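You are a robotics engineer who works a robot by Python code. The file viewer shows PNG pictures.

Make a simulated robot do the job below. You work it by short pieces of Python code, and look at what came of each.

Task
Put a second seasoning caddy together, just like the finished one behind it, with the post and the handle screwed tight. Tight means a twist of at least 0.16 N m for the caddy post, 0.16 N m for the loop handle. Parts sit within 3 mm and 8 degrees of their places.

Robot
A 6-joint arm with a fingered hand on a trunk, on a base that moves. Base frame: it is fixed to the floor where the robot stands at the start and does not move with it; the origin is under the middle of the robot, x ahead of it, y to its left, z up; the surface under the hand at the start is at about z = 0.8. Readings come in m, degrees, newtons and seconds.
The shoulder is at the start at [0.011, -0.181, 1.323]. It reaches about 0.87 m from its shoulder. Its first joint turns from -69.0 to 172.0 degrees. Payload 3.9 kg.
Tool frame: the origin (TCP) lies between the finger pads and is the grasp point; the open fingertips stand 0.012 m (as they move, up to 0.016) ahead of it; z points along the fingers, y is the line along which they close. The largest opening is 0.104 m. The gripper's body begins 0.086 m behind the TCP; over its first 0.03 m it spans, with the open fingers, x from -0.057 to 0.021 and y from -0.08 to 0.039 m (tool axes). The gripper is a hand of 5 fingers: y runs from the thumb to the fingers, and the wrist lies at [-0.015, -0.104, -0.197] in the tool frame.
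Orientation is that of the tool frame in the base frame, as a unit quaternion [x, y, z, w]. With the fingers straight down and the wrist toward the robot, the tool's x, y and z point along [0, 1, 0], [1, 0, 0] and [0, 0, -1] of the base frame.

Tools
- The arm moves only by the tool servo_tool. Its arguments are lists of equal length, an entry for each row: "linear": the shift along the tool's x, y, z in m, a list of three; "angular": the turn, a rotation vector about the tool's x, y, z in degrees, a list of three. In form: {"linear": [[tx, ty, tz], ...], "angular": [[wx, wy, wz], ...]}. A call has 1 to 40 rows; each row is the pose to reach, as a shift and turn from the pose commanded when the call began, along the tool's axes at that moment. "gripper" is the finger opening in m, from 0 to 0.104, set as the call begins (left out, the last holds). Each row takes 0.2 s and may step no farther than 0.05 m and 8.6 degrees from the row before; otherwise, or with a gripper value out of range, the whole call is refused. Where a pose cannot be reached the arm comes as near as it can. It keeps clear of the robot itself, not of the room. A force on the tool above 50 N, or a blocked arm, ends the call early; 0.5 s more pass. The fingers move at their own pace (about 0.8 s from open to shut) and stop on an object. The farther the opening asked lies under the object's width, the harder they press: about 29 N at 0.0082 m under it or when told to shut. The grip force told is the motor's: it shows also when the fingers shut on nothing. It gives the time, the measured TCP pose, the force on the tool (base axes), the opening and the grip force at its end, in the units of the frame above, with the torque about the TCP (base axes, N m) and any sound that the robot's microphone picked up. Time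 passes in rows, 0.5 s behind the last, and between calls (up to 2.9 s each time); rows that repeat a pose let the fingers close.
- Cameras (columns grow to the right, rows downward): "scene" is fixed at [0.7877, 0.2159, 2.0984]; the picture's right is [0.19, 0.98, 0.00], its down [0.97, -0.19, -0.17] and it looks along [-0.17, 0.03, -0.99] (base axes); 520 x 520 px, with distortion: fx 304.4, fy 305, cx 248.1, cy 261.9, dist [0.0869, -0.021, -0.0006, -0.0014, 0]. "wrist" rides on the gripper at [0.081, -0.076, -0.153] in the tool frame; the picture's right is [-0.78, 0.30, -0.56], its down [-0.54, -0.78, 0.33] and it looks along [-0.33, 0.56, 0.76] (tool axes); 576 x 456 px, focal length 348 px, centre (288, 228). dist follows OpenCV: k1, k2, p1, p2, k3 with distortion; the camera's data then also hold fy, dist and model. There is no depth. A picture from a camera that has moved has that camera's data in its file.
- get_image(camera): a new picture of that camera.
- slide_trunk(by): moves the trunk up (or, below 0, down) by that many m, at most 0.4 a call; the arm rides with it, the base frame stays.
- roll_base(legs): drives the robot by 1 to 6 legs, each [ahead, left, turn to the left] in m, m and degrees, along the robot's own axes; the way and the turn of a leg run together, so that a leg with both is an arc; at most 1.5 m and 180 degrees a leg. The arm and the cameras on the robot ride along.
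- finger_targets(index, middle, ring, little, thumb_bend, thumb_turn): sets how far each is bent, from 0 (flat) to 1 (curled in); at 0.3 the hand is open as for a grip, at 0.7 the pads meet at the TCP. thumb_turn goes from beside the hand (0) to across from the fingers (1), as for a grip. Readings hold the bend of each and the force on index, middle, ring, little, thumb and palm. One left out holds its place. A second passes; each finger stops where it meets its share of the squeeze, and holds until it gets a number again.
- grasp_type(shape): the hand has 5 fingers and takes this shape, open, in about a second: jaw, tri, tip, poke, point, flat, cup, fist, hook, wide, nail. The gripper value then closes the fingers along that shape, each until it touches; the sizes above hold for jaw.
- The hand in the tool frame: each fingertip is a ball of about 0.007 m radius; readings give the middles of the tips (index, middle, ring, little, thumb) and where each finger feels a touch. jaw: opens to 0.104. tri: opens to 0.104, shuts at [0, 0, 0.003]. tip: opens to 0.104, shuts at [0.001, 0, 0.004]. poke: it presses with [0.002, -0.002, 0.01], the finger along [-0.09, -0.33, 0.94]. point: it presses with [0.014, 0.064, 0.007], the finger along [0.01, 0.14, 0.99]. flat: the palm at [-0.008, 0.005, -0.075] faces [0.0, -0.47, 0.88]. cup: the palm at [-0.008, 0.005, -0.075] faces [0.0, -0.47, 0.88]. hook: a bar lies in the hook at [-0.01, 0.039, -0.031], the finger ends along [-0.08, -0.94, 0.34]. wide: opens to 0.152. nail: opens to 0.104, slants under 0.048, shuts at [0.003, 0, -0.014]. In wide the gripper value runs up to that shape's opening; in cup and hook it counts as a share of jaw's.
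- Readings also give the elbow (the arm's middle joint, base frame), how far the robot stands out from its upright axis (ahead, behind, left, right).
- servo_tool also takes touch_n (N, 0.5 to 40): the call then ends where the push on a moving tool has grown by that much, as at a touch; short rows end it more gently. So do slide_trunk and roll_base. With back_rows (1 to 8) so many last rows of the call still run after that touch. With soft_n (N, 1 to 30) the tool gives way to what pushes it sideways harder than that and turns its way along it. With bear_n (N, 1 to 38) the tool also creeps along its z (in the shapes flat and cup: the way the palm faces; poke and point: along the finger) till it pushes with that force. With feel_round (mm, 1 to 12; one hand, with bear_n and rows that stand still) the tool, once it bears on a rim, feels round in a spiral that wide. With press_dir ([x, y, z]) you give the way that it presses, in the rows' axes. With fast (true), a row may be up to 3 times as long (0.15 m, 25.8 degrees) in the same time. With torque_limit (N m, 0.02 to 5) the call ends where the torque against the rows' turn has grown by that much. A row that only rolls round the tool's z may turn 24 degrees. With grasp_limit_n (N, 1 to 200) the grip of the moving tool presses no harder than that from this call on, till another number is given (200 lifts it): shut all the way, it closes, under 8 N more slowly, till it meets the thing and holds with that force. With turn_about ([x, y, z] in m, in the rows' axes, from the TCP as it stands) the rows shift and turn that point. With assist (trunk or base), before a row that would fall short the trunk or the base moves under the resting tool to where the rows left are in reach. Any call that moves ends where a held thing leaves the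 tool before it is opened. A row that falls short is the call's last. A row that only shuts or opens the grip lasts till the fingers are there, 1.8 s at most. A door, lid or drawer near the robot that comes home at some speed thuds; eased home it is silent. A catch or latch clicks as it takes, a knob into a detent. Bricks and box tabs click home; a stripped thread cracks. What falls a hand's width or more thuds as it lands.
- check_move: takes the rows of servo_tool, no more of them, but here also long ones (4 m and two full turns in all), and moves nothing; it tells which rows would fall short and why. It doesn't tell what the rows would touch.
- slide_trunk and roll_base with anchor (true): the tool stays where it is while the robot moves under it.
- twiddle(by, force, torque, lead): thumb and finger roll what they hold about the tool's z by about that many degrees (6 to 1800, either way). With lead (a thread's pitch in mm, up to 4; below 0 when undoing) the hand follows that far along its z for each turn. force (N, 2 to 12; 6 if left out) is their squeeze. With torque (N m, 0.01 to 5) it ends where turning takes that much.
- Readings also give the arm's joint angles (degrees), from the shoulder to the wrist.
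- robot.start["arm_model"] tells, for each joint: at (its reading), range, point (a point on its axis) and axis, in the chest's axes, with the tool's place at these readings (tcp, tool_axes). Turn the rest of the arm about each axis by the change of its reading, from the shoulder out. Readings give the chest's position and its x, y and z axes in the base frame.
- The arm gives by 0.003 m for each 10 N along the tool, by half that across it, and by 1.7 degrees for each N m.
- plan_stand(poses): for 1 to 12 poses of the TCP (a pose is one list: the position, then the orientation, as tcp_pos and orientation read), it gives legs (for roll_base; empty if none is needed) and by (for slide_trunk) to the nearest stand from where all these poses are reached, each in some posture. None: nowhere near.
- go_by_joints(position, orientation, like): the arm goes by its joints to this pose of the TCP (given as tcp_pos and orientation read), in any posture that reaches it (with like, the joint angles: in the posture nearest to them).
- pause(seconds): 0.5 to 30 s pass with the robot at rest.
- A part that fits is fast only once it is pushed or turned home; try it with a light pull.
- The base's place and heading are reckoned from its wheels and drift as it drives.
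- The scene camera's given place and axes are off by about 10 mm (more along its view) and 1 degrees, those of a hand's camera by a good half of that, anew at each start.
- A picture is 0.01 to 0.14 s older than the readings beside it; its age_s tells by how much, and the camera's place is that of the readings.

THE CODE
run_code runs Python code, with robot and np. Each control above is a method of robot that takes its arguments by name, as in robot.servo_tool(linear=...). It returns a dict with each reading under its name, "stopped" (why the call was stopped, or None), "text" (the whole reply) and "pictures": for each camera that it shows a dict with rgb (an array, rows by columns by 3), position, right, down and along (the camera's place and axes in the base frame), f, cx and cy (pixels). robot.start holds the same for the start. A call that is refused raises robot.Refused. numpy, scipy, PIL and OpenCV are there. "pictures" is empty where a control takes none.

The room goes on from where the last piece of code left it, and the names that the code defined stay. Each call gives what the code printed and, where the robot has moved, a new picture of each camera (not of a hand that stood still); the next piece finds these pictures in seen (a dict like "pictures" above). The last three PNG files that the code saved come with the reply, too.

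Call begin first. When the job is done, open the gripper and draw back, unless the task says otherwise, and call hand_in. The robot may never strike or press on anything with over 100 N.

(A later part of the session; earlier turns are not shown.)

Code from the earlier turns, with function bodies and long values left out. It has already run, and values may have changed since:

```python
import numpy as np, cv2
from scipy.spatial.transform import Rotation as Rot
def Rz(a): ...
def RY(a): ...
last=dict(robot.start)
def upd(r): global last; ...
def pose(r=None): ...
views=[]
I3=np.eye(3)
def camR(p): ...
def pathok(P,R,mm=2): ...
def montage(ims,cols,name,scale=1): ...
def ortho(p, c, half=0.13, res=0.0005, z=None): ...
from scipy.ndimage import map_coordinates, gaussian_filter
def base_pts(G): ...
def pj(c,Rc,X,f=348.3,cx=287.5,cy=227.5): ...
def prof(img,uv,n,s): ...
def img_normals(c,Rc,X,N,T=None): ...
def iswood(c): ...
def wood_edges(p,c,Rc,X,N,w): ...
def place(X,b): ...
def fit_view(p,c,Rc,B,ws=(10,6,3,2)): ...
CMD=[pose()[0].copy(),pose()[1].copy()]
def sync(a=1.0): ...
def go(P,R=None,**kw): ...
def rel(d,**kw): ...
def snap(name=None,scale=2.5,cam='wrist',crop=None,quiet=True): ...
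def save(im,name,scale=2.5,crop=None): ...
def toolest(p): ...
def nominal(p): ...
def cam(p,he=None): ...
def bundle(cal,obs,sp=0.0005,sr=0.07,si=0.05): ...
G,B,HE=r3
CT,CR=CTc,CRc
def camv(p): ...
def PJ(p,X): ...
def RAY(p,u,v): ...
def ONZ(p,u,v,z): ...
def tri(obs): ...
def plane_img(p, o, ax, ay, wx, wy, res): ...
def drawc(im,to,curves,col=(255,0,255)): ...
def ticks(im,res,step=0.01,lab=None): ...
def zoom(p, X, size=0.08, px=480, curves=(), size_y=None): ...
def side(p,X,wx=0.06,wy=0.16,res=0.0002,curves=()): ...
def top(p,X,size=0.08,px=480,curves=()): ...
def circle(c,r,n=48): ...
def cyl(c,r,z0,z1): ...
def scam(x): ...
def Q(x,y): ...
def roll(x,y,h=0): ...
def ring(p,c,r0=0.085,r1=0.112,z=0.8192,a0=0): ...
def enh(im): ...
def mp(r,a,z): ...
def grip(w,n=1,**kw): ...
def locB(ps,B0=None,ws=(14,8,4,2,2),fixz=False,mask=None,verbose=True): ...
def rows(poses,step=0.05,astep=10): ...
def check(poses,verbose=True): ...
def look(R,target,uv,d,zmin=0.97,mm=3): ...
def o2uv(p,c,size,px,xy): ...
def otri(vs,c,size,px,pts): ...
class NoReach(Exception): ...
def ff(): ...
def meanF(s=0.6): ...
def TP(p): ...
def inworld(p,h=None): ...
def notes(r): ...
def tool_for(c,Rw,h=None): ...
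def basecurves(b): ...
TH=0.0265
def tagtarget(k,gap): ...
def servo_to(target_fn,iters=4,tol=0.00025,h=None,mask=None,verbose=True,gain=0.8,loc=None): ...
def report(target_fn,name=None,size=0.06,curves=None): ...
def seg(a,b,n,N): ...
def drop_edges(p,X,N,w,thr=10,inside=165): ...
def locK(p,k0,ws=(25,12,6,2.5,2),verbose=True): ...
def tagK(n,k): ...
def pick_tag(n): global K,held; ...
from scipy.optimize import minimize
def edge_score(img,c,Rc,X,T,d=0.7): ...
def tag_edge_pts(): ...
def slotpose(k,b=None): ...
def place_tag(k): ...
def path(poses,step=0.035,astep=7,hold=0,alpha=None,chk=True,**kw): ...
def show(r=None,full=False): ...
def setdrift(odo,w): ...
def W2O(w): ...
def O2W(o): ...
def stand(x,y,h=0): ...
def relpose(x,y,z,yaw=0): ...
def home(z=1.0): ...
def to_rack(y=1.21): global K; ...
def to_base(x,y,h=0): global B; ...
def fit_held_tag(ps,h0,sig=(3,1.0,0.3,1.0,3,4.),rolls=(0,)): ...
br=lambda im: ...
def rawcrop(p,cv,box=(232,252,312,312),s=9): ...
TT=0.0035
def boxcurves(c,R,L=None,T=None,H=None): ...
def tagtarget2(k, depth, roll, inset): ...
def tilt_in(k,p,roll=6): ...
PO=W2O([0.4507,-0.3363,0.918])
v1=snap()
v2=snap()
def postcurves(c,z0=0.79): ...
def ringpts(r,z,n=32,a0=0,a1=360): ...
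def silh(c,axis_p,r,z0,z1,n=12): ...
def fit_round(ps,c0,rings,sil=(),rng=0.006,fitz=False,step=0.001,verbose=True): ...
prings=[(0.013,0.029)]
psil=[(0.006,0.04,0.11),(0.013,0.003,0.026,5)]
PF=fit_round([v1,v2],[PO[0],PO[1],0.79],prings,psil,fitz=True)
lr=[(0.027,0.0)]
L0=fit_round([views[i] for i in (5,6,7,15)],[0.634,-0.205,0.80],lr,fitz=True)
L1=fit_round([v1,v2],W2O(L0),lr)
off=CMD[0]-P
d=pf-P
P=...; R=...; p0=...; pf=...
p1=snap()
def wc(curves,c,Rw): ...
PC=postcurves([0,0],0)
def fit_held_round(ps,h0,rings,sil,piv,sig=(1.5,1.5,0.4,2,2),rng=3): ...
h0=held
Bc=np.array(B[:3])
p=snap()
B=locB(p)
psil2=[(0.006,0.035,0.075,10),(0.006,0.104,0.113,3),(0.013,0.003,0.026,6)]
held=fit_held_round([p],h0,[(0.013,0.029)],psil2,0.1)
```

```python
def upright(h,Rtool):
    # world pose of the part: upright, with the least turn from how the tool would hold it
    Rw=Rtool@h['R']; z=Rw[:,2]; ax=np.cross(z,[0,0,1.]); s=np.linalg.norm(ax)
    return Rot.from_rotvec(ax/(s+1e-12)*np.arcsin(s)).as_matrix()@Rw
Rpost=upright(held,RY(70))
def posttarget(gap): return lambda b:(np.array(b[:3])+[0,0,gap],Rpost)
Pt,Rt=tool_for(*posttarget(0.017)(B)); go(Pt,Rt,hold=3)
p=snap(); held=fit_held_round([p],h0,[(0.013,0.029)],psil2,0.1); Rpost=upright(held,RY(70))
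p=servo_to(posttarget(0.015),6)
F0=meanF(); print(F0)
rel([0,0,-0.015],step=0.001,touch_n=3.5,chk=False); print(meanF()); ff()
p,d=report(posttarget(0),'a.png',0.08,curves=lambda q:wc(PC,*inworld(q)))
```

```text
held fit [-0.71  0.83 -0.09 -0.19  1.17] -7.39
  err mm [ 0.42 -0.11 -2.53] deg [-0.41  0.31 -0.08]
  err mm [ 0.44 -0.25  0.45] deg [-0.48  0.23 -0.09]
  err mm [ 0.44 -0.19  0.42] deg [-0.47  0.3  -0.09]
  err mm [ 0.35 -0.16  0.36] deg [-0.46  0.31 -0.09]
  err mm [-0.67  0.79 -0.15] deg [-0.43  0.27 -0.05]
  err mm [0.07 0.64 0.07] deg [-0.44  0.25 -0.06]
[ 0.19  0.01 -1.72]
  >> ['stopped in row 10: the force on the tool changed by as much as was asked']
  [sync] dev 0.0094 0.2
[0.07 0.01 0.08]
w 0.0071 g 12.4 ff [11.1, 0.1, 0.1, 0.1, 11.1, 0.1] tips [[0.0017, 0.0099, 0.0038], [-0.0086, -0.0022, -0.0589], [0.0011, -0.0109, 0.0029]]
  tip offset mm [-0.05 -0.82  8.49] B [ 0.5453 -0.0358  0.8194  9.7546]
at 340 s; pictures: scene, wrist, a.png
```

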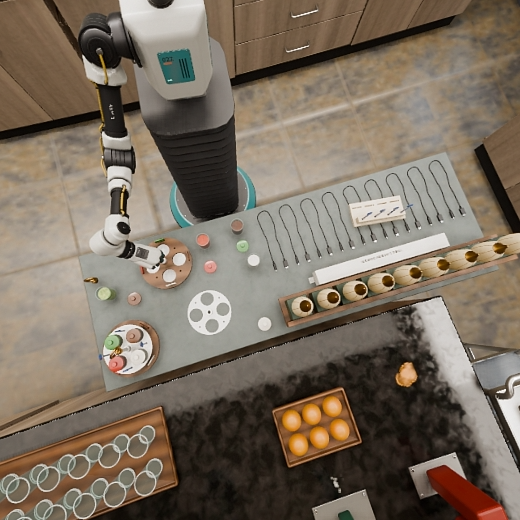

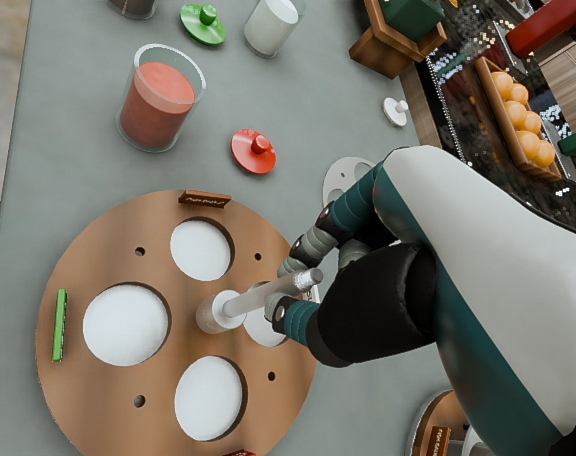

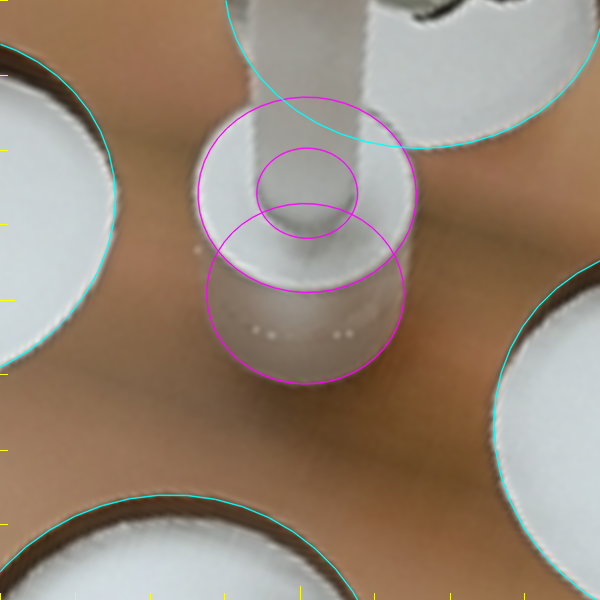

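```python
def turn(deg,astep=6,**kw):
    # clockwise seen from above for deg>0, about the vertical through the TCP
    n=max(1,int(np.ceil(abs(deg)/30)))
    return path([(CMD[0],Rz(-deg*(i+1)/n)@CMD[1]) for i in range(n)],astep=astep,**kw)
rel([0,0,0],hold=3,bear_n=4,chk=False); show(); print(meanF())
p,d=report(posttarget(0))
turn(90,bear_n=4,torque_limit=0.15); show(); print(meanF()); ff()
p,d=report(lambda b:(np.array(b[:3]),Rpost),'a.png',0.08,curves=lambda q:wc(PC,*inworld(q)))
```

```text
[sync] dev 0.0007 0.2
t 341.6 P [ 0.5454 -0.0377  0.9308] rpy [-0.3 -1.8 70.1] F [-0.2, 0.1, 1.5] M [0.0, -0.03, -0.01] w 0.0071 g 12.0 q [25, 15, 0, 86, 50, -93, -60]
[0.02 0.07 2.1 ]
  tip offset mm [-0.34 -0.24  8.28] B [ 0.5455 -0.0363  0.8199  9.7186]
  [sync] dev 0.0083 0.3
t 345.7 P [ 0.5459 -0.0371  0.9225] rpy [ -0.1  -2.  -19.8] F [-0.1, -0.5, 1.6] M [-0.01, -0.01, 0.01] w 0.0066 g 11.9 q [13, -8, 0, 95, -23, -72, 23]
[-0.15 -0.95  2.71]
w 0.0068 g 11.7 ff [11.1, 0.0, 0.1, 0.0, 12.2, 0.0] tips [[0.0017, 0.0099, 0.0038], [-0.0086, -0.0022, -0.0589], [0.0005, -0.0116, 0.0031]]
  tip offset mm [ 1.47 -2.17  1.35] B [ 0.5453 -0.0352  0.8189  9.7487]
at 346 s; pictures: scene, wrist, a.png
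```

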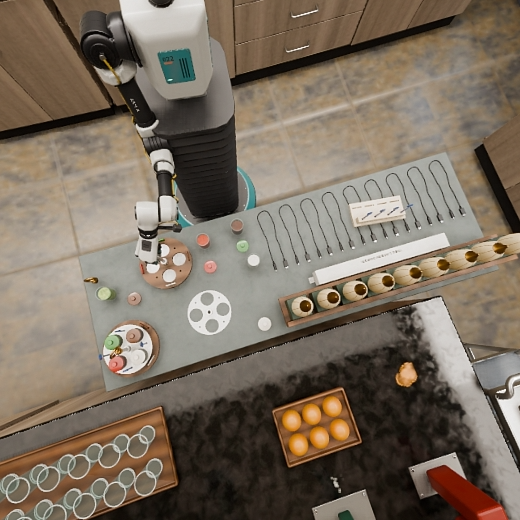

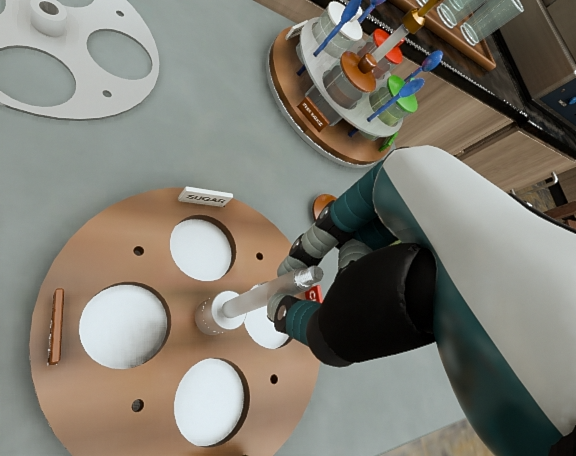

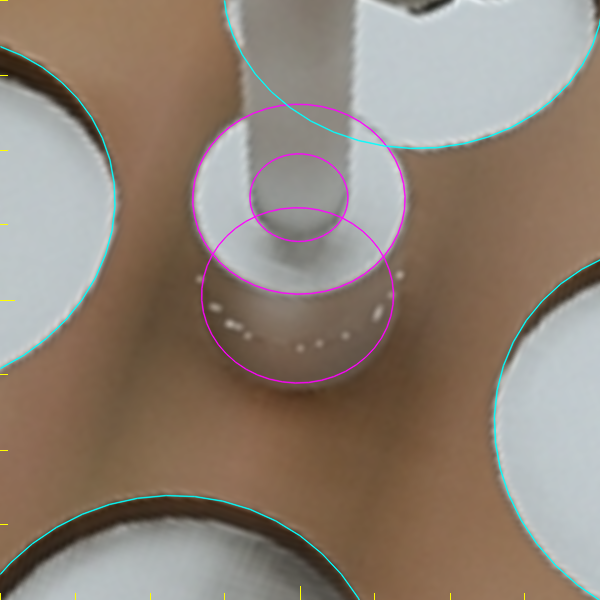

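```python
z0=pose()[0][2]
rel([0,0,0.002],step=0.0005,hold=2,chk=False); print(meanF(),pose()[0])
rel([0,0,0.002],step=0.0005,hold=2,touch_n=4,chk=False); print(meanF(),pose()[0]); ff()
p,d=report(lambda b:(np.array(b[:3]),Rpost),'a.png',0.08,curves=lambda q:wc(PC,*inworld(q)))
```

```text
[-0.34 -3.31 -0.08] [ 0.5458 -0.0372  0.9227]
[ 0.78 -3.59 -2.41] [ 0.5455 -0.0372  0.9229]
w 0.0072 g 11.8 ff [11.5, 0.1, 0.0, 0.0, 11.2, 0.1] tips [[0.0017, 0.0099, 0.0038], [-0.0086, -0.0022, -0.0589], [0.001, -0.0118, 0.0027]]
  tip offset mm [ 0.8  -2.2   1.88] B [ 0.5459 -0.0355  0.8185  9.7274]
at 350 s; pictures: scene, wrist, a.png
```

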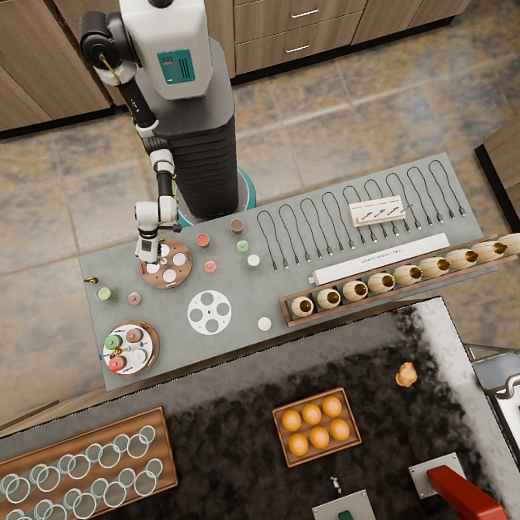

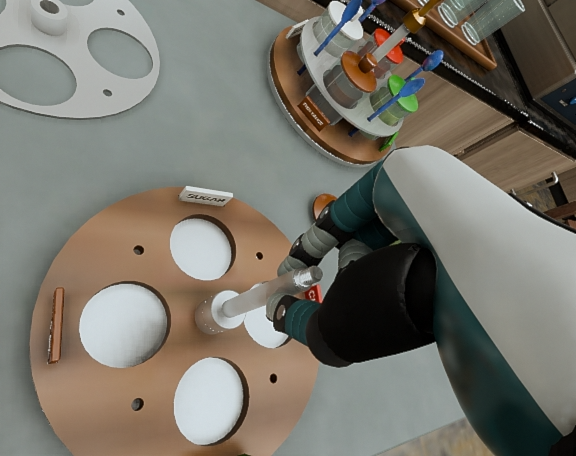

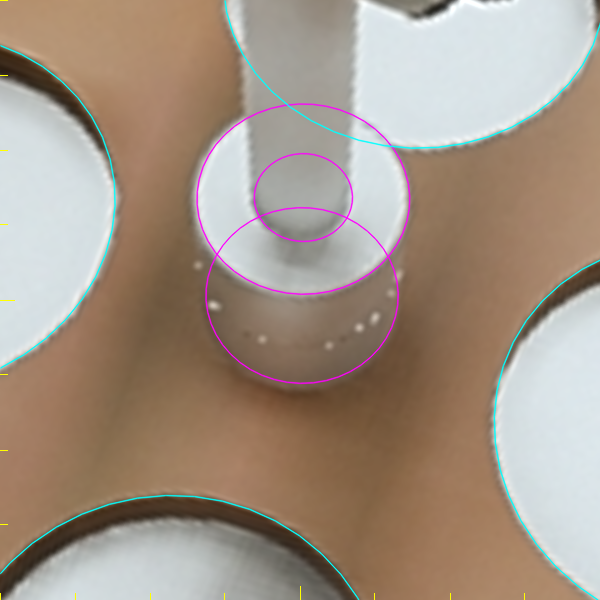

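```python
def post_height(p,b,rings=((0.013,0.029),),lo=-0.004,hi=0.016):
    im=gaussian_filter(p['rgb'].astype(float),(0.5,0.5,0)); c,Rc=camv(p)
    parts=[ringpts(*r) for r in rings]; X=np.vstack([a for a,_ in parts]);T=np.vstack([t for _,t in parts])
    d=np.array(b[:3])-c; t=np.cross(d,[0,0,1.]); t/=np.linalg.norm(t)
    return max((round(edge_score(im,c,Rc,X+b[:3]+[0,0,z]+t*s,T).mean(),2),round(z*1e3,2),round(s*1e3,2)) for z in np.arange(lo,hi,0.0002) for s in np.arange(-0.002,0.0021,0.00025))
for q in views[-5:]:
    if 'B' in q: print(q['i'],post_height(q,q['B']),TP(q)[0]-q['B'][:3])
q=views[-1]; g=post_height(q,q['B'])[1]*1e-3
save(zoom(q,q['B'][:3]+[0,0,0.05],0.06,400,wc(PC,q['B'][:3]+[0,0,g],I3),size_y=0.12),'a.png',1)
```

```text
101 (np.float64(7.68), np.float64(13.8), np.float64(0.5)) [ 0.0003 -0.0018  0.1179]
102 (np.float64(8.35), np.float64(7.8), np.float64(0.5)) [ 0.0003 -0.002   0.1114]
103 (np.float64(8.08), np.float64(8.0), np.float64(0.25)) [ 0.     -0.0014  0.1112]
104 (np.float64(7.96), np.float64(5.8), np.float64(0.0)) [-0.     -0.0024  0.1043]
105 (np.float64(8.33), np.float64(6.0), np.float64(0.25)) [-0.0003 -0.0026  0.1048]
at 350 s; pictures: a.png
```

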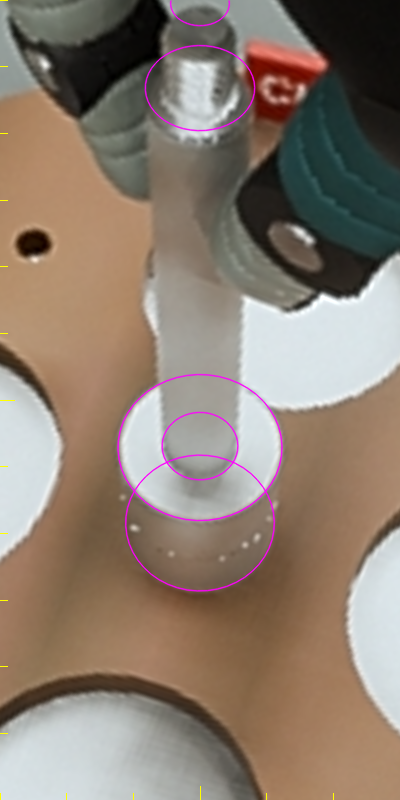

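```python
for i in range(3):
    rel([0,-0.0003*(i==0),0.0008],hold=2,chk=False,alpha=0); F=meanF(); print(F,pose()[0],last['moment'])
    if F[2]<-5: break
p=snap(); p['B']=locB(p); print(post_height(p,p['B']),TP(p)[0]-p['B'][:3])
```

```text
[ 1.42 -3.66 -3.31] [ 0.5449 -0.0378  0.9239] [0.0, -0.03, 0.02]
[ 0.35 -3.99 -4.18] [ 0.5451 -0.0378  0.9241] [-0.03, 0.03, 0.03]
[ 1.99 -3.88 -6.6 ] [ 0.5448 -0.0377  0.9244] [0.0, 0.0, 0.04]
locB [ 0.5456 -0.0356  0.8189  9.6493] n 193 inl 181 med 0.14
(np.float64(8.28), np.float64(6.0), np.float64(0.0)) [-0.0006 -0.0027  0.1055]
at 354 s; pictures: scene, wrist
```

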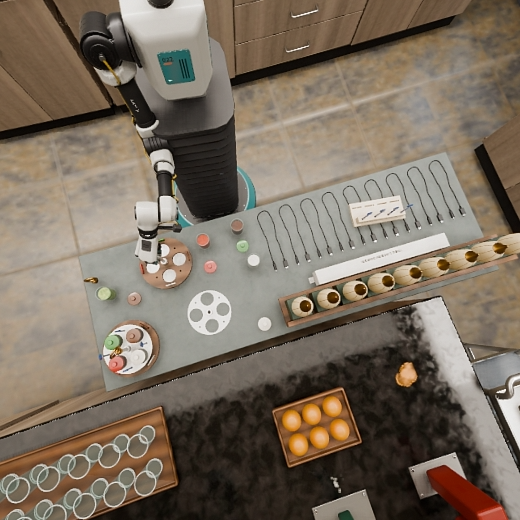

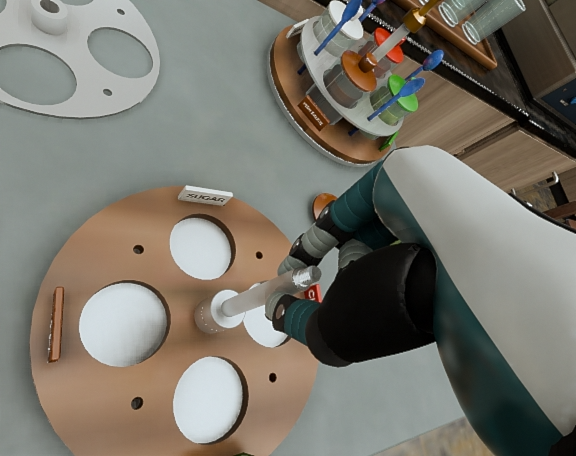

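```python
rel([0,0,-0.0025],hold=2,chk=False,alpha=0); print(meanF())
grip(0.026,n=3); print(meanF()); sync(1); show()
p=snap(); B=locB(p); p['B']=B; print(post_height(p,B),TP(p)[0]-B[:3])
g=post_height(p,B)[1]*1e-3
def postcurves(c,z0=0.79): return cyl(c,0.013,z0,z0+0.029)+cyl(c,0.006,z0+0.029,z0+0.113)+[circle([c[0],c[1],z0+0.1245],0.0032)]
PC=postcurves([0,0],0)
go([B[0],B[1],0.923],RY(35),hold=2); p2=snap(); b2=locB(p2); print(post_height(p2,b2),TP(p2)[0]-b2[:3])
montage([zoom(q,b[:3]+[0,0,0.06],0.06,360,wc(PC,b[:3]+[0,0,g],I3),size_y=0.12) for q,b in ((p,B),(p2,b2))],2,'a.png')
```

```text
[ 1.7  -4.37 -2.8 ]
[ 0.12 -0.08 -0.12]
t 357.9 P [ 0.5446 -0.0375  0.9243] rpy [ -0.3  -1.8 -19.8] F [0.5, 0.2, 0.4] M [-0.04, 0.0, 0.0] w 0.028 g 0.1 q [13, -8, 0, 96, -23, -72, 22]
locB [ 0.5448 -0.0348  0.8194  9.6945] n 189 inl 172 med 0.14
(np.float64(7.97), np.float64(6.2), np.float64(0.0)) [-0.0006 -0.0025  0.1054]
locB [ 0.5458 -0.0355  0.8191  9.6206] n 200 inl 186 med 0.14
(np.float64(7.98), np.float64(6.2), np.float64(0.0)) [ 0.0005 -0.0004  0.1051]
at 360 s; pictures: scene, wrist, a.png
```

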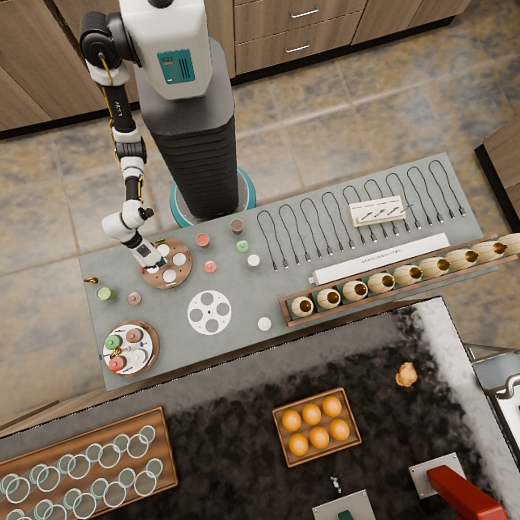

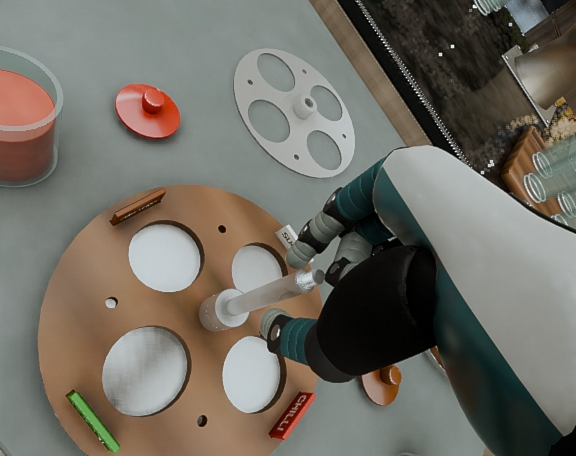

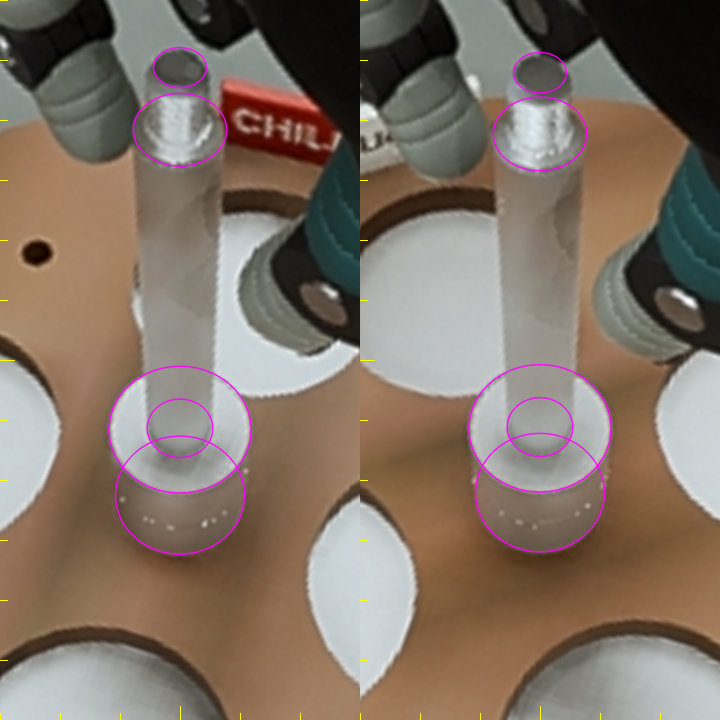

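```python
r=upd(robot.twiddle(by=720,force=6,torque=0.1,lead=1.25)); print(notes(r)); show(); sync(1)
p=snap(); b=locB(p); print(post_height(p,b),TP(p)[0]-b[:3])
```

```text
['fingers rolled: 723.0', 'strokes: 19']
t 400.9 P [ 0.5467 -0.0348  0.922 ] rpy [-0.2  0.  34.8] F [-0.5, -0.3, 0.1] M [0.06, 0.0, 0.01] w 0.0114 g 0.1 q [16, 9, 0, 97, 27, -80, -28]
locB [ 0.5454 -0.0355  0.8193  9.7318] n 201 inl 187 med 0.14
(np.float64(8.14), np.float64(3.6), np.float64(0.0)) [0.0004 0.0007 0.1027]
at 401 s; pictures: scene, wrist
```

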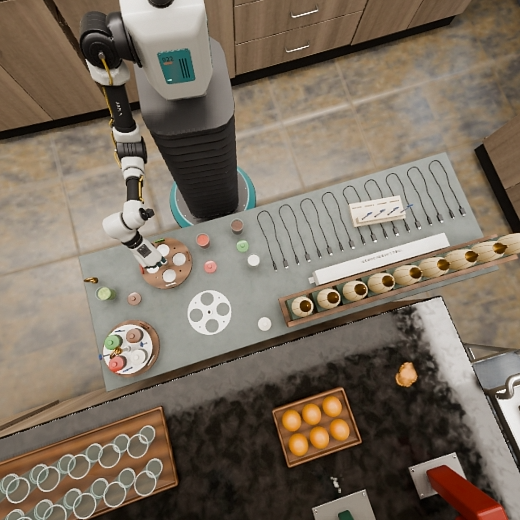

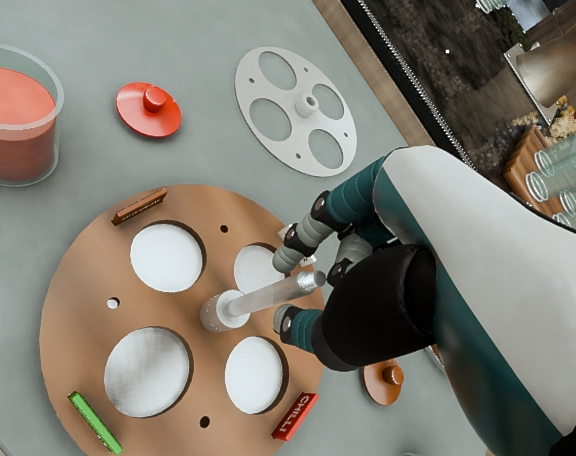

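```python
r=upd(robot.twiddle(by=1100,force=6,torque=0.06,lead=1.25)); print(notes(r)); show(); sync(1)
p=snap(); b=locB(p); print(post_height(p,b),TP(p)[0]-b[:3])
```

```text
['fingers rolled: 933.0', 'strokes: 22', 'stopped: the twist at the wrist rose to the torque asked for']
t 485.7 P [ 0.5535 -0.041   0.8828] rpy [ 0.9 -0.1 92.6] F [0.4, 0.7, -0.4] M [0.0, -0.03, 0.0] w 0.0223 g 0.0 q [38, 12, 0, 58, 47, -99, -90]
locB [ 0.5422 -0.0379  0.8194  9.5194] n 181 inl 173 med 0.14
(np.float64(7.11), np.float64(1.0), np.float64(0.0)) [ 0.0116 -0.0036  0.0637]
at 486 s; pictures: scene, wrist
```

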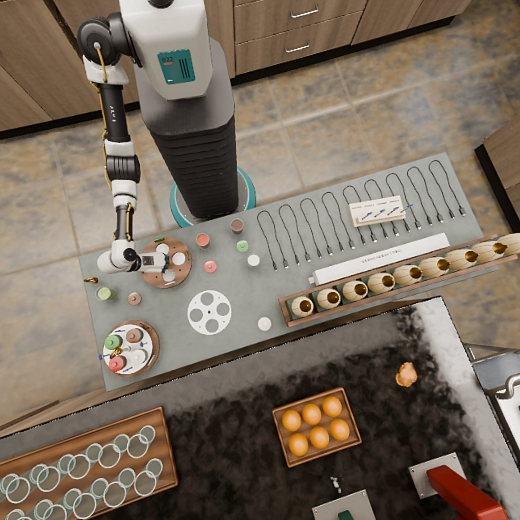

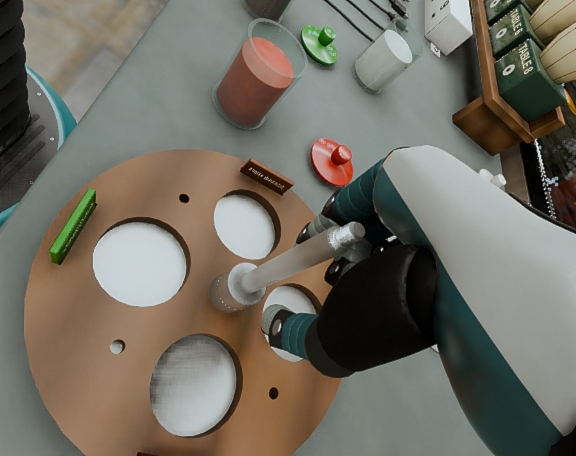

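```python
grip(0.03,n=2)
rel([0.002,0,0.035],step=0.005,touch_n=4); rel([0,0,0.05],step=0.02)
go([b[0]-0.03,b[1]-0.07,0.99],RY(20),hold=2); p=snap(); B=locB(p); print(post_height(p,B),O2W(B))
def tagcurves(b): return sum([boxcurves(slotpose(k,b)[0]+[0,0,TH-0.01],slotpose(k,b)[1],H=TH-0.01) for k in range(4)],[])
save(zoom(p,B[:3]+[0,0,0.02],0.24,900,tagcurves(B)+wc(PC,B[:3],I3)),'a.png',1)
```

```text
locB [ 0.5424 -0.0364  0.8187  9.4844] n 244 inl 207 med 0.15
(np.float64(9.62), np.float64(1.0), np.float64(0.0)) [ 0.5059 -0.0548  0.8187  5.6783]
at 493 s; pictures: scene, wrist, a.png
```

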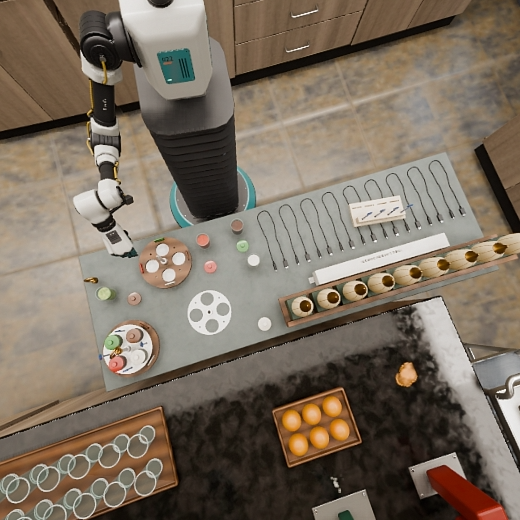

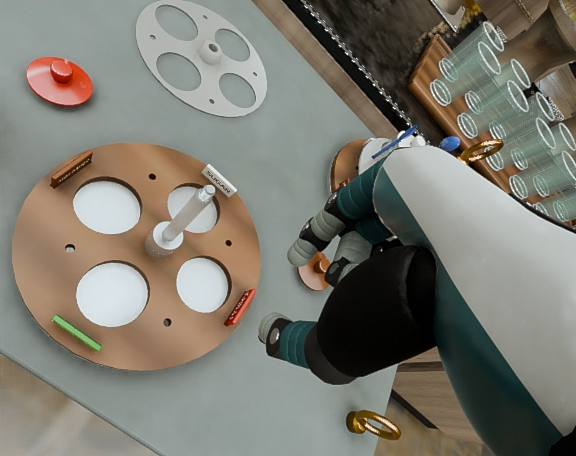

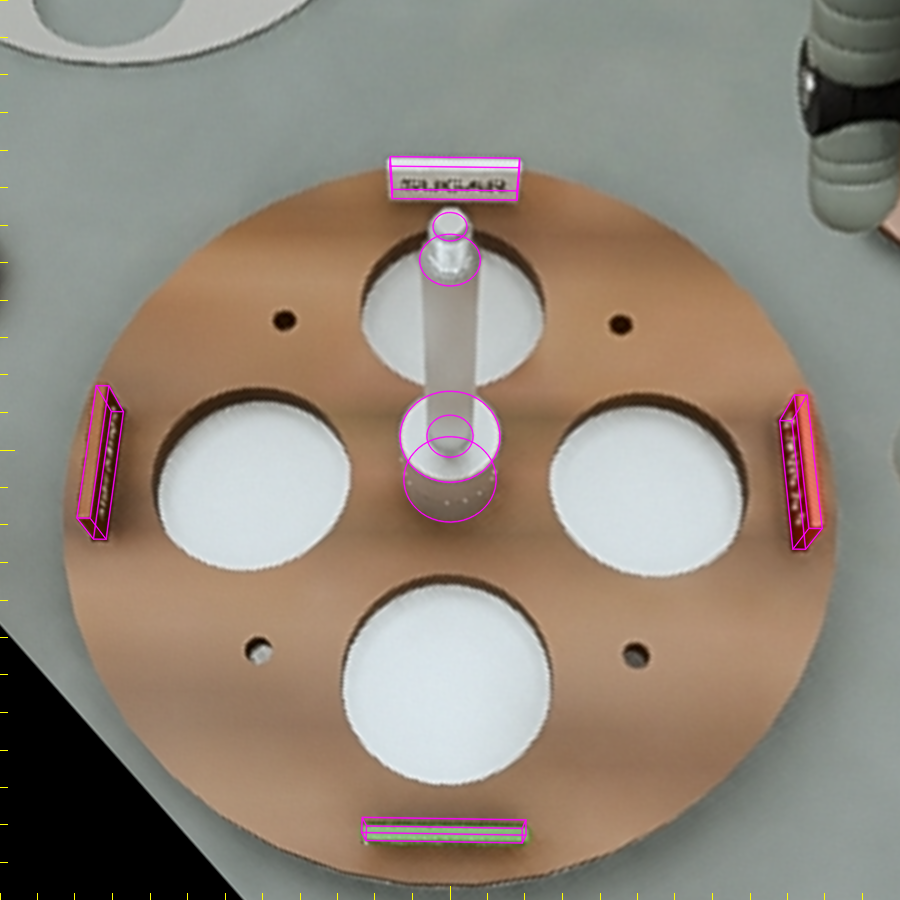

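```python
BW=O2W(B); BW[2]=0.8192
def meanW(n=6):
    Fs=[];Ms=[]
    for i in range(n):
        r=upd(robot.pause(seconds=0.5)); Fs.append(r['mean force']); Ms.append(r['moment'])
    return np.mean(Fs,0),np.mean(Ms,0)
upd(robot.grasp_type(shape='tri')); grip(0.036)
path([([B[0],B[1],0.975],RY(70)),([B[0],B[1],0.95],RY(70))]); go([B[0],B[1],0.921],touch_n=4,hold=2)
p=snap(); b=locB(p); P,R=TP(p); print('post in tool',R.T@(b[:3]-P))
d=b[:3]-P; d[2]=0; rel(d*0.8,hold=2,alpha=0)
print(meanW())
grip(0.0,n=4,grasp_limit_n=200); ff(); print(last.get('touch')); print(meanW())
p=snap(); save(p['rgb'],'a.png',3,(180,180,420,380))
```

```text
locB [ 0.5422 -0.0382  0.8197  9.4668] n 166 inl 159 med 0.13
post in tool [-0.0011 -0.0012  0.1022]
(array([ 0.005 ,  0.0167, -0.0483]), array([ 0.0017, -0.0083,  0.005 ]))
w 0.0007 g 29.3 ff [12.5, 15.7, 0.1, 0.0, 21.8, 0.0] tips [[0.0102, 0.0044, 0.0033], [-0.009, -0.0019, -0.0003], [0.0021, -0.007, 0.0015]]
[[0.007, 0.0043, 0.0024], [-0.0049, 0.0031, -0.003], None, None, [0.0011, -0.0028, 0.0007]]
(array([-3.3433, -3.8117,  0.04  ]), array([-0.1133, -0.03  , -0.0167]))
at 510 s; pictures: scene, wrist, a.png
```

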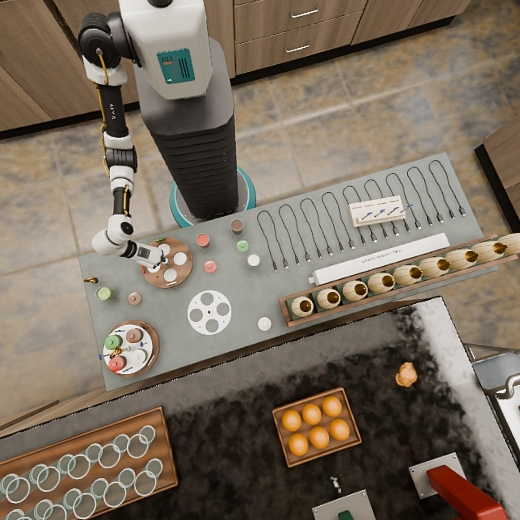

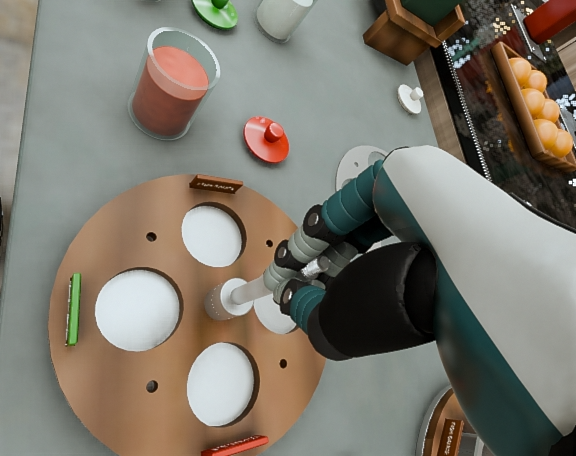

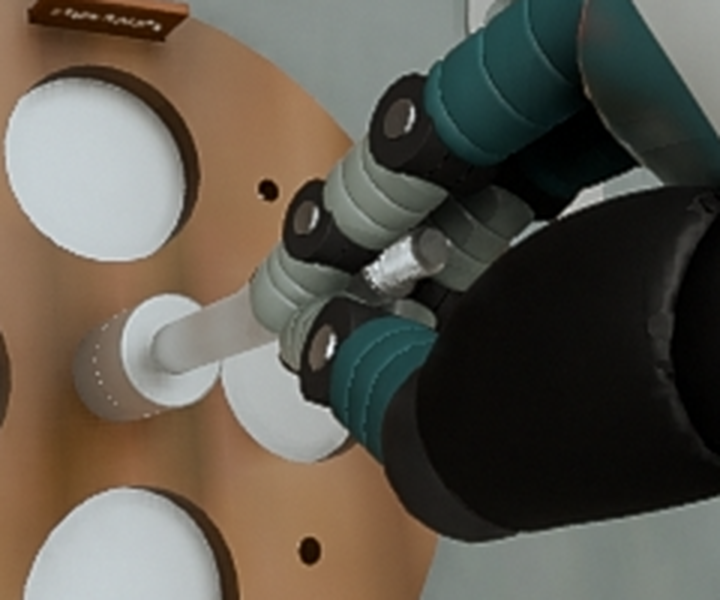

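```python
grip(0.036,n=3); rel([0,0,0.04],step=0.02)
upd(robot.grasp_type(shape='tip')); grip(0.032)
rel([0,0,-0.04],touch_n=4,hold=2)
def centre_on(want=(0.0008,-0.0008),iters=3):
    for i in range(iters):
        p=snap(); b=locB(p,ws=(6,4,2,2),verbose=False); P,R=TP(p); t=R.T@(b[:3]-P); print('axis in tool',t,'B',b)
        d=R@np.array([t[0]-want[0],t[1]-want[1],0]); d[2]=0
        if np.linalg.norm(d)<0.0005: break
        rel(d*0.9,hold=2,alpha=0,chk=False)
    return b
b=centre_on()
grip(0.0,n=4,grasp_limit_n=24); ff(); print(last.get('touch')); print(meanW())
```

```text
>> ['stopped in row 1: the force on the tool changed by as much as was asked']
  [sync] dev 0.0294 0.3
axis in tool [0.0025 0.0051 0.1357] B [ 0.5423 -0.0344  0.8144  4.6156]
axis in tool [0.0018 0.0042 0.1364] B [ 0.543  -0.0318  0.8153  7.7935]
  [sync] dev 0.0057 0.3
axis in tool [0.0006 0.0028 0.1393] B [ 0.5435 -0.0319  0.8137  9.2908]
w 0.0001 g 24.3 ff [0.0, 0.0, 0.0, 0.1, 0.0, 0.0] tips [[0.0018, 0.0033, 0.0046], [-0.009, -0.0039, -0.0554], [-0.0039, -0.0029, 0.0027]]
None
(array([-0.17  , -0.0333, -0.1083]), array([-0.015 , -0.0083, -0.0067]))
at 527 s; pictures: scene, wrist
```

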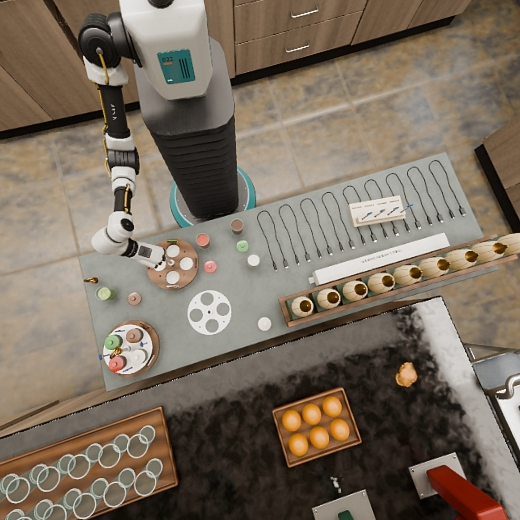

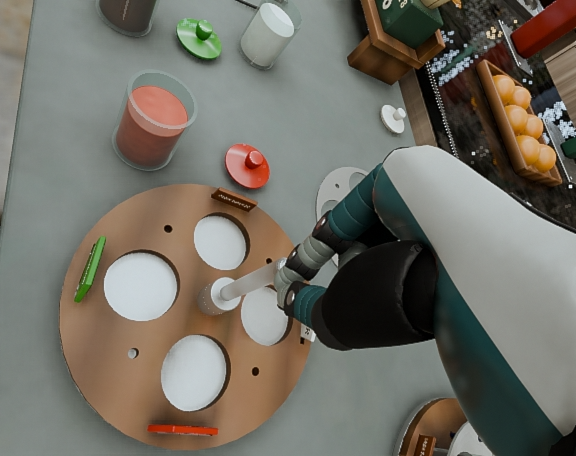

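```python
rel([0,0,0.04],step=0.01,touch_n=3); grip(0.03)
go([B[0]-0.02,B[1]-0.06,1.0],RY(20),hold=2); p=snap()
def searchB(p,b0,rng=0.04,yaws=range(-45,45,5)):
    Xl,Nl,K_=base_pts(G); sel=K_==1; Xl,Nl=Xl[sel][::2],Nl[sel][::2]; c,Rc=camv(p); wd=gaussian_filter(iswood(p['rgb'].astype(float)).astype(float),1.0)
    best=(-9,)
    for a in yaws:
        Rr=Rz(b0[3]+a); Xi=(Xl-Nl*0.004)@Rr.T; Xo=(Xl+Nl*0.006)@Rr.T
        for dx in np.arange(-rng,rng+1e-9,0.004):
            for dy in np.arange(-rng,rng+1e-9,0.004):
                o=np.array([b0[0]+dx,b0[1]+dy,0.8192]); u=np.clip(pj(c,Rc,np.vstack([Xi,Xo])+o).round().astype(int),0,[575,455]); v=wd[u[:,1],u[:,0]]
                s=v[:len(Xi)].mean()-v[len(Xi):].mean()
                if s>best[0]: best=(s,np.r_[o,b0[3]+a])
    return best[1]
b=locB(p,searchB(p,B)); print(post_height(p,b),O2W(b))
save(zoom(p,b[:3]+[0,0,0.02],0.24,900,tagcurves(b)+wc(PC,b[:3],I3)),'a.png',1)
```

```text
[sync] dev 0.0073 0.4
locB [ 0.553  -0.0085  0.8192 -5.2441] n 219 inl 203 med 0.13
(np.float64(9.27), np.float64(1.0), np.float64(-0.25)) [ 0.5184 -0.0276  0.8192 -9.0501]
at 533 s; pictures: scene, wrist, a.png
```

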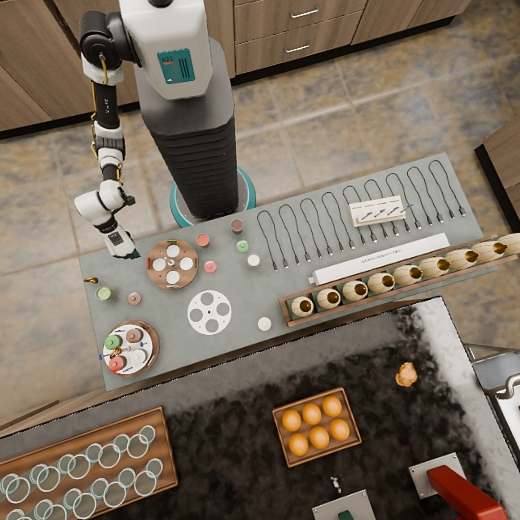

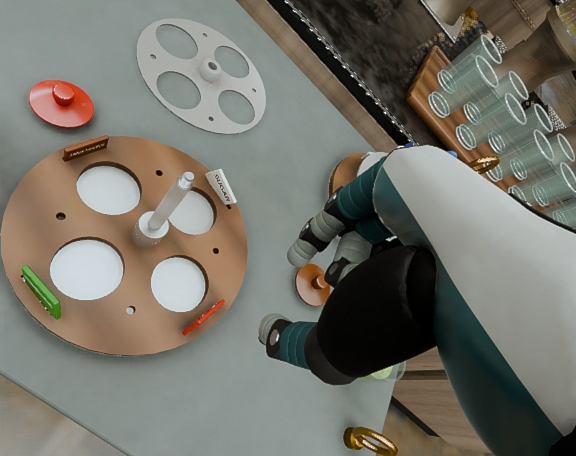

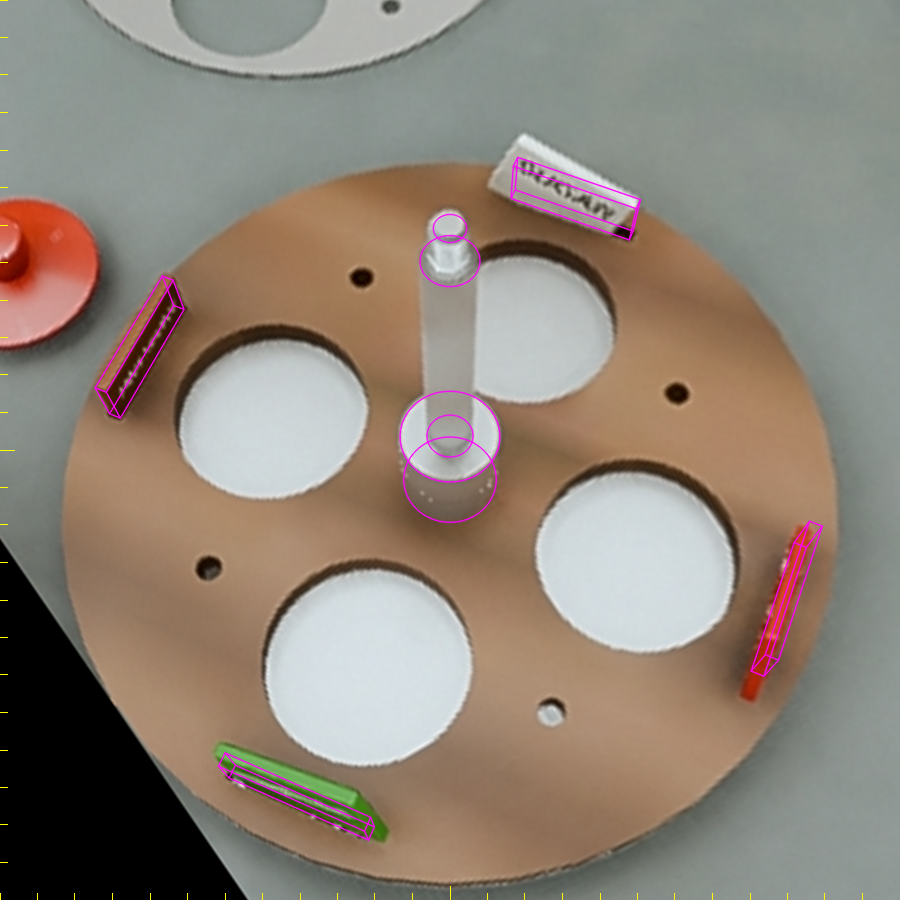

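```python
B=b; BW=O2W(B); BW[2]=0.8192
def grip(w,n=1,**kw):
    r=upd(robot.servo_tool(linear=[[0,0,0]]*n,angular=[[0,0,0]]*n,gripper=w,**kw))
    if notes(r): print('  >>',notes(r))
    return r
def tagface(p,k,b,res=0.0002):
    c,Rw=slotpose(k,b); c0,_=camv(p); n=Rw[:,0]*np.sign((c0-c)@Rw[:,0]); ax=np.cross([0,0,1.],n)
    im,to=plane_img(p,c+n*TT/2+[0,0,0.012],ax,np.array([0,0,1.]),0.08,0.05,res)
    drawc(im,to,[np.array([c+n*TT/2+ax*s*G[6]+[0,0,z] for s,z in ((-1,0),(-1,-0.01),(1,-0.01),(1,0),(-1,0))])],(0,255,255)); ticks(im,res); return im
vt=[p]; p['B']=B
stand(0.02,0.30,0)
for P,R in [([0.47,-0.06,0.985],RY(0)),([0.50,-0.02,0.985],RY(-55)),([0.53,-0.10,0.985],RY(65))]:
    go(W2O(P),R,hold=2); q=snap(); q['B']=locB(q,searchB(q,B,0.012,[-2,0,2])); B=q['B']; vt.append(q)
setdrift(B,BW)
montage([br(tagface(q,k,q['B'])) for q in vt[1:] for k in (0,2,3)],3,'a.png')
```

```text
base [0.037, 0.282, 3.5] None []
locB [ 0.5531 -0.0073  0.8191 -5.2778] n 222 inl 206 med 0.14
locB [ 0.5537 -0.0083  0.8189 -5.1843] n 192 inl 172 med 0.17
locB [ 0.5538 -0.0084  0.8183 -5.2985] n 212 inl 200 med 0.14
at 544 s; pictures: scene, wrist, a.png
```

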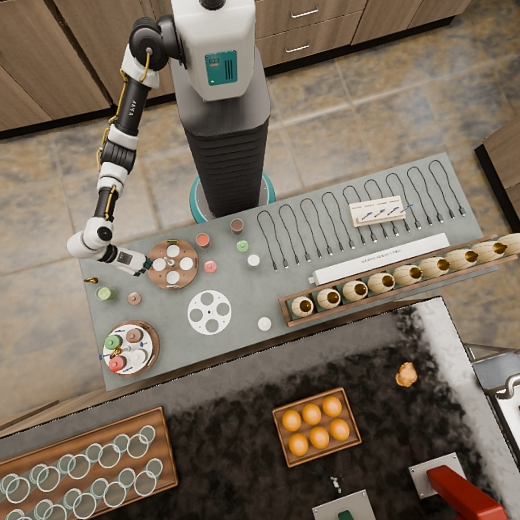

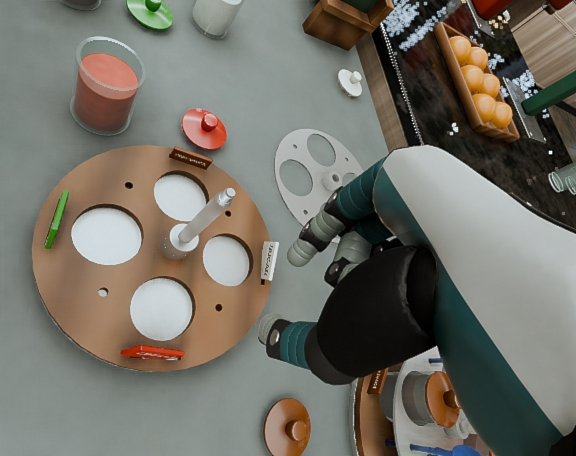

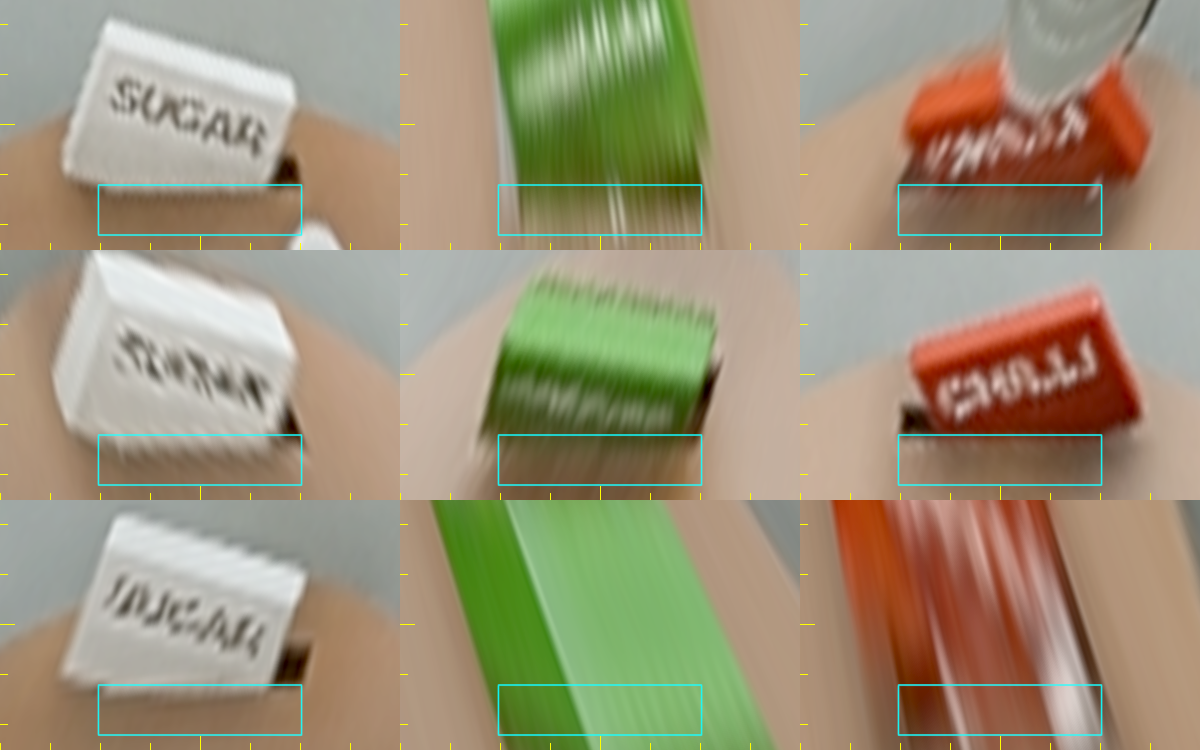

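```python
rel([0,0,0.02]); upd(robot.grasp_type(shape='poke')); print(last['fingertips'])
def nudge(k,udir,yaw,end=0.0243):
    global B
    c,Rw=slotpose(k,B); u=Rw[:,1]*np.sign(Rw[:,1]@np.array(udir)); R=RY(yaw); tip=np.array(last['fingertips'][0])
    at=lambda s,z,b: slotpose(k,b)[0]+u*s+[0,0,z]-R@tip
    P=at(0.041,0.011,B)
    path([([P[0],P[1],0.99],R),(P+[0,0,0.04],R)]); go(P+[0,0,0.008],touch_n=3,hold=2)
    if last['stopped']: raise Exception('touch')
    p=snap(); b=locB(p,ws=(6,4,2,2)); off=CMD[0]-TP(p)[0]
    go(at(0.039,0.0105,b)+off,touch_n=3,hold=1,alpha=0); p0=snap()
    if last['stopped']: raise Exception('touch')
    go(at(end,0.0105,b)+off,step=0.001,touch_n=2,hold=2,alpha=0); p1=snap(); print(meanF(),last['finger forces'])
    rel(u*0.008,step=0.002); rel([0,0,0.03],step=0.015,hold=1); p2=snap(); b2=locB(p2,b,ws=(6,4,2,2))
    montage([br(zoom(q,slotpose(k,b)[0]+[0,0,0.008],0.08,480,tagcurves(b) if q is p2 else [])) for q in (p0,p1,p2)],3,'a.png')
    go([CMD[0][0],CMD[0][1],0.99]); B=b2
nudge(3,[-1,0,0],65)
```

```text
[[0.003, 0.0032, 0.0041], [-0.0091, -0.0032, -0.0451], [-0.0249, -0.0074, -0.0528], [-0.0381, -0.0092, -0.0552], [0.0105, 0.0004, -0.0375]]
locB [ 0.5534 -0.0076  0.8201 -5.2048] n 125 inl 122 med 0.13
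[-0.09 -0.43  0.41] [1.2, 0.0, 0.1, 0.0, 0.0, 0.0]
locB [ 0.5536 -0.0076  0.8193 -5.3131] n 145 inl 140 med 0.12
at 558 s; pictures: scene, wrist, a.png
```

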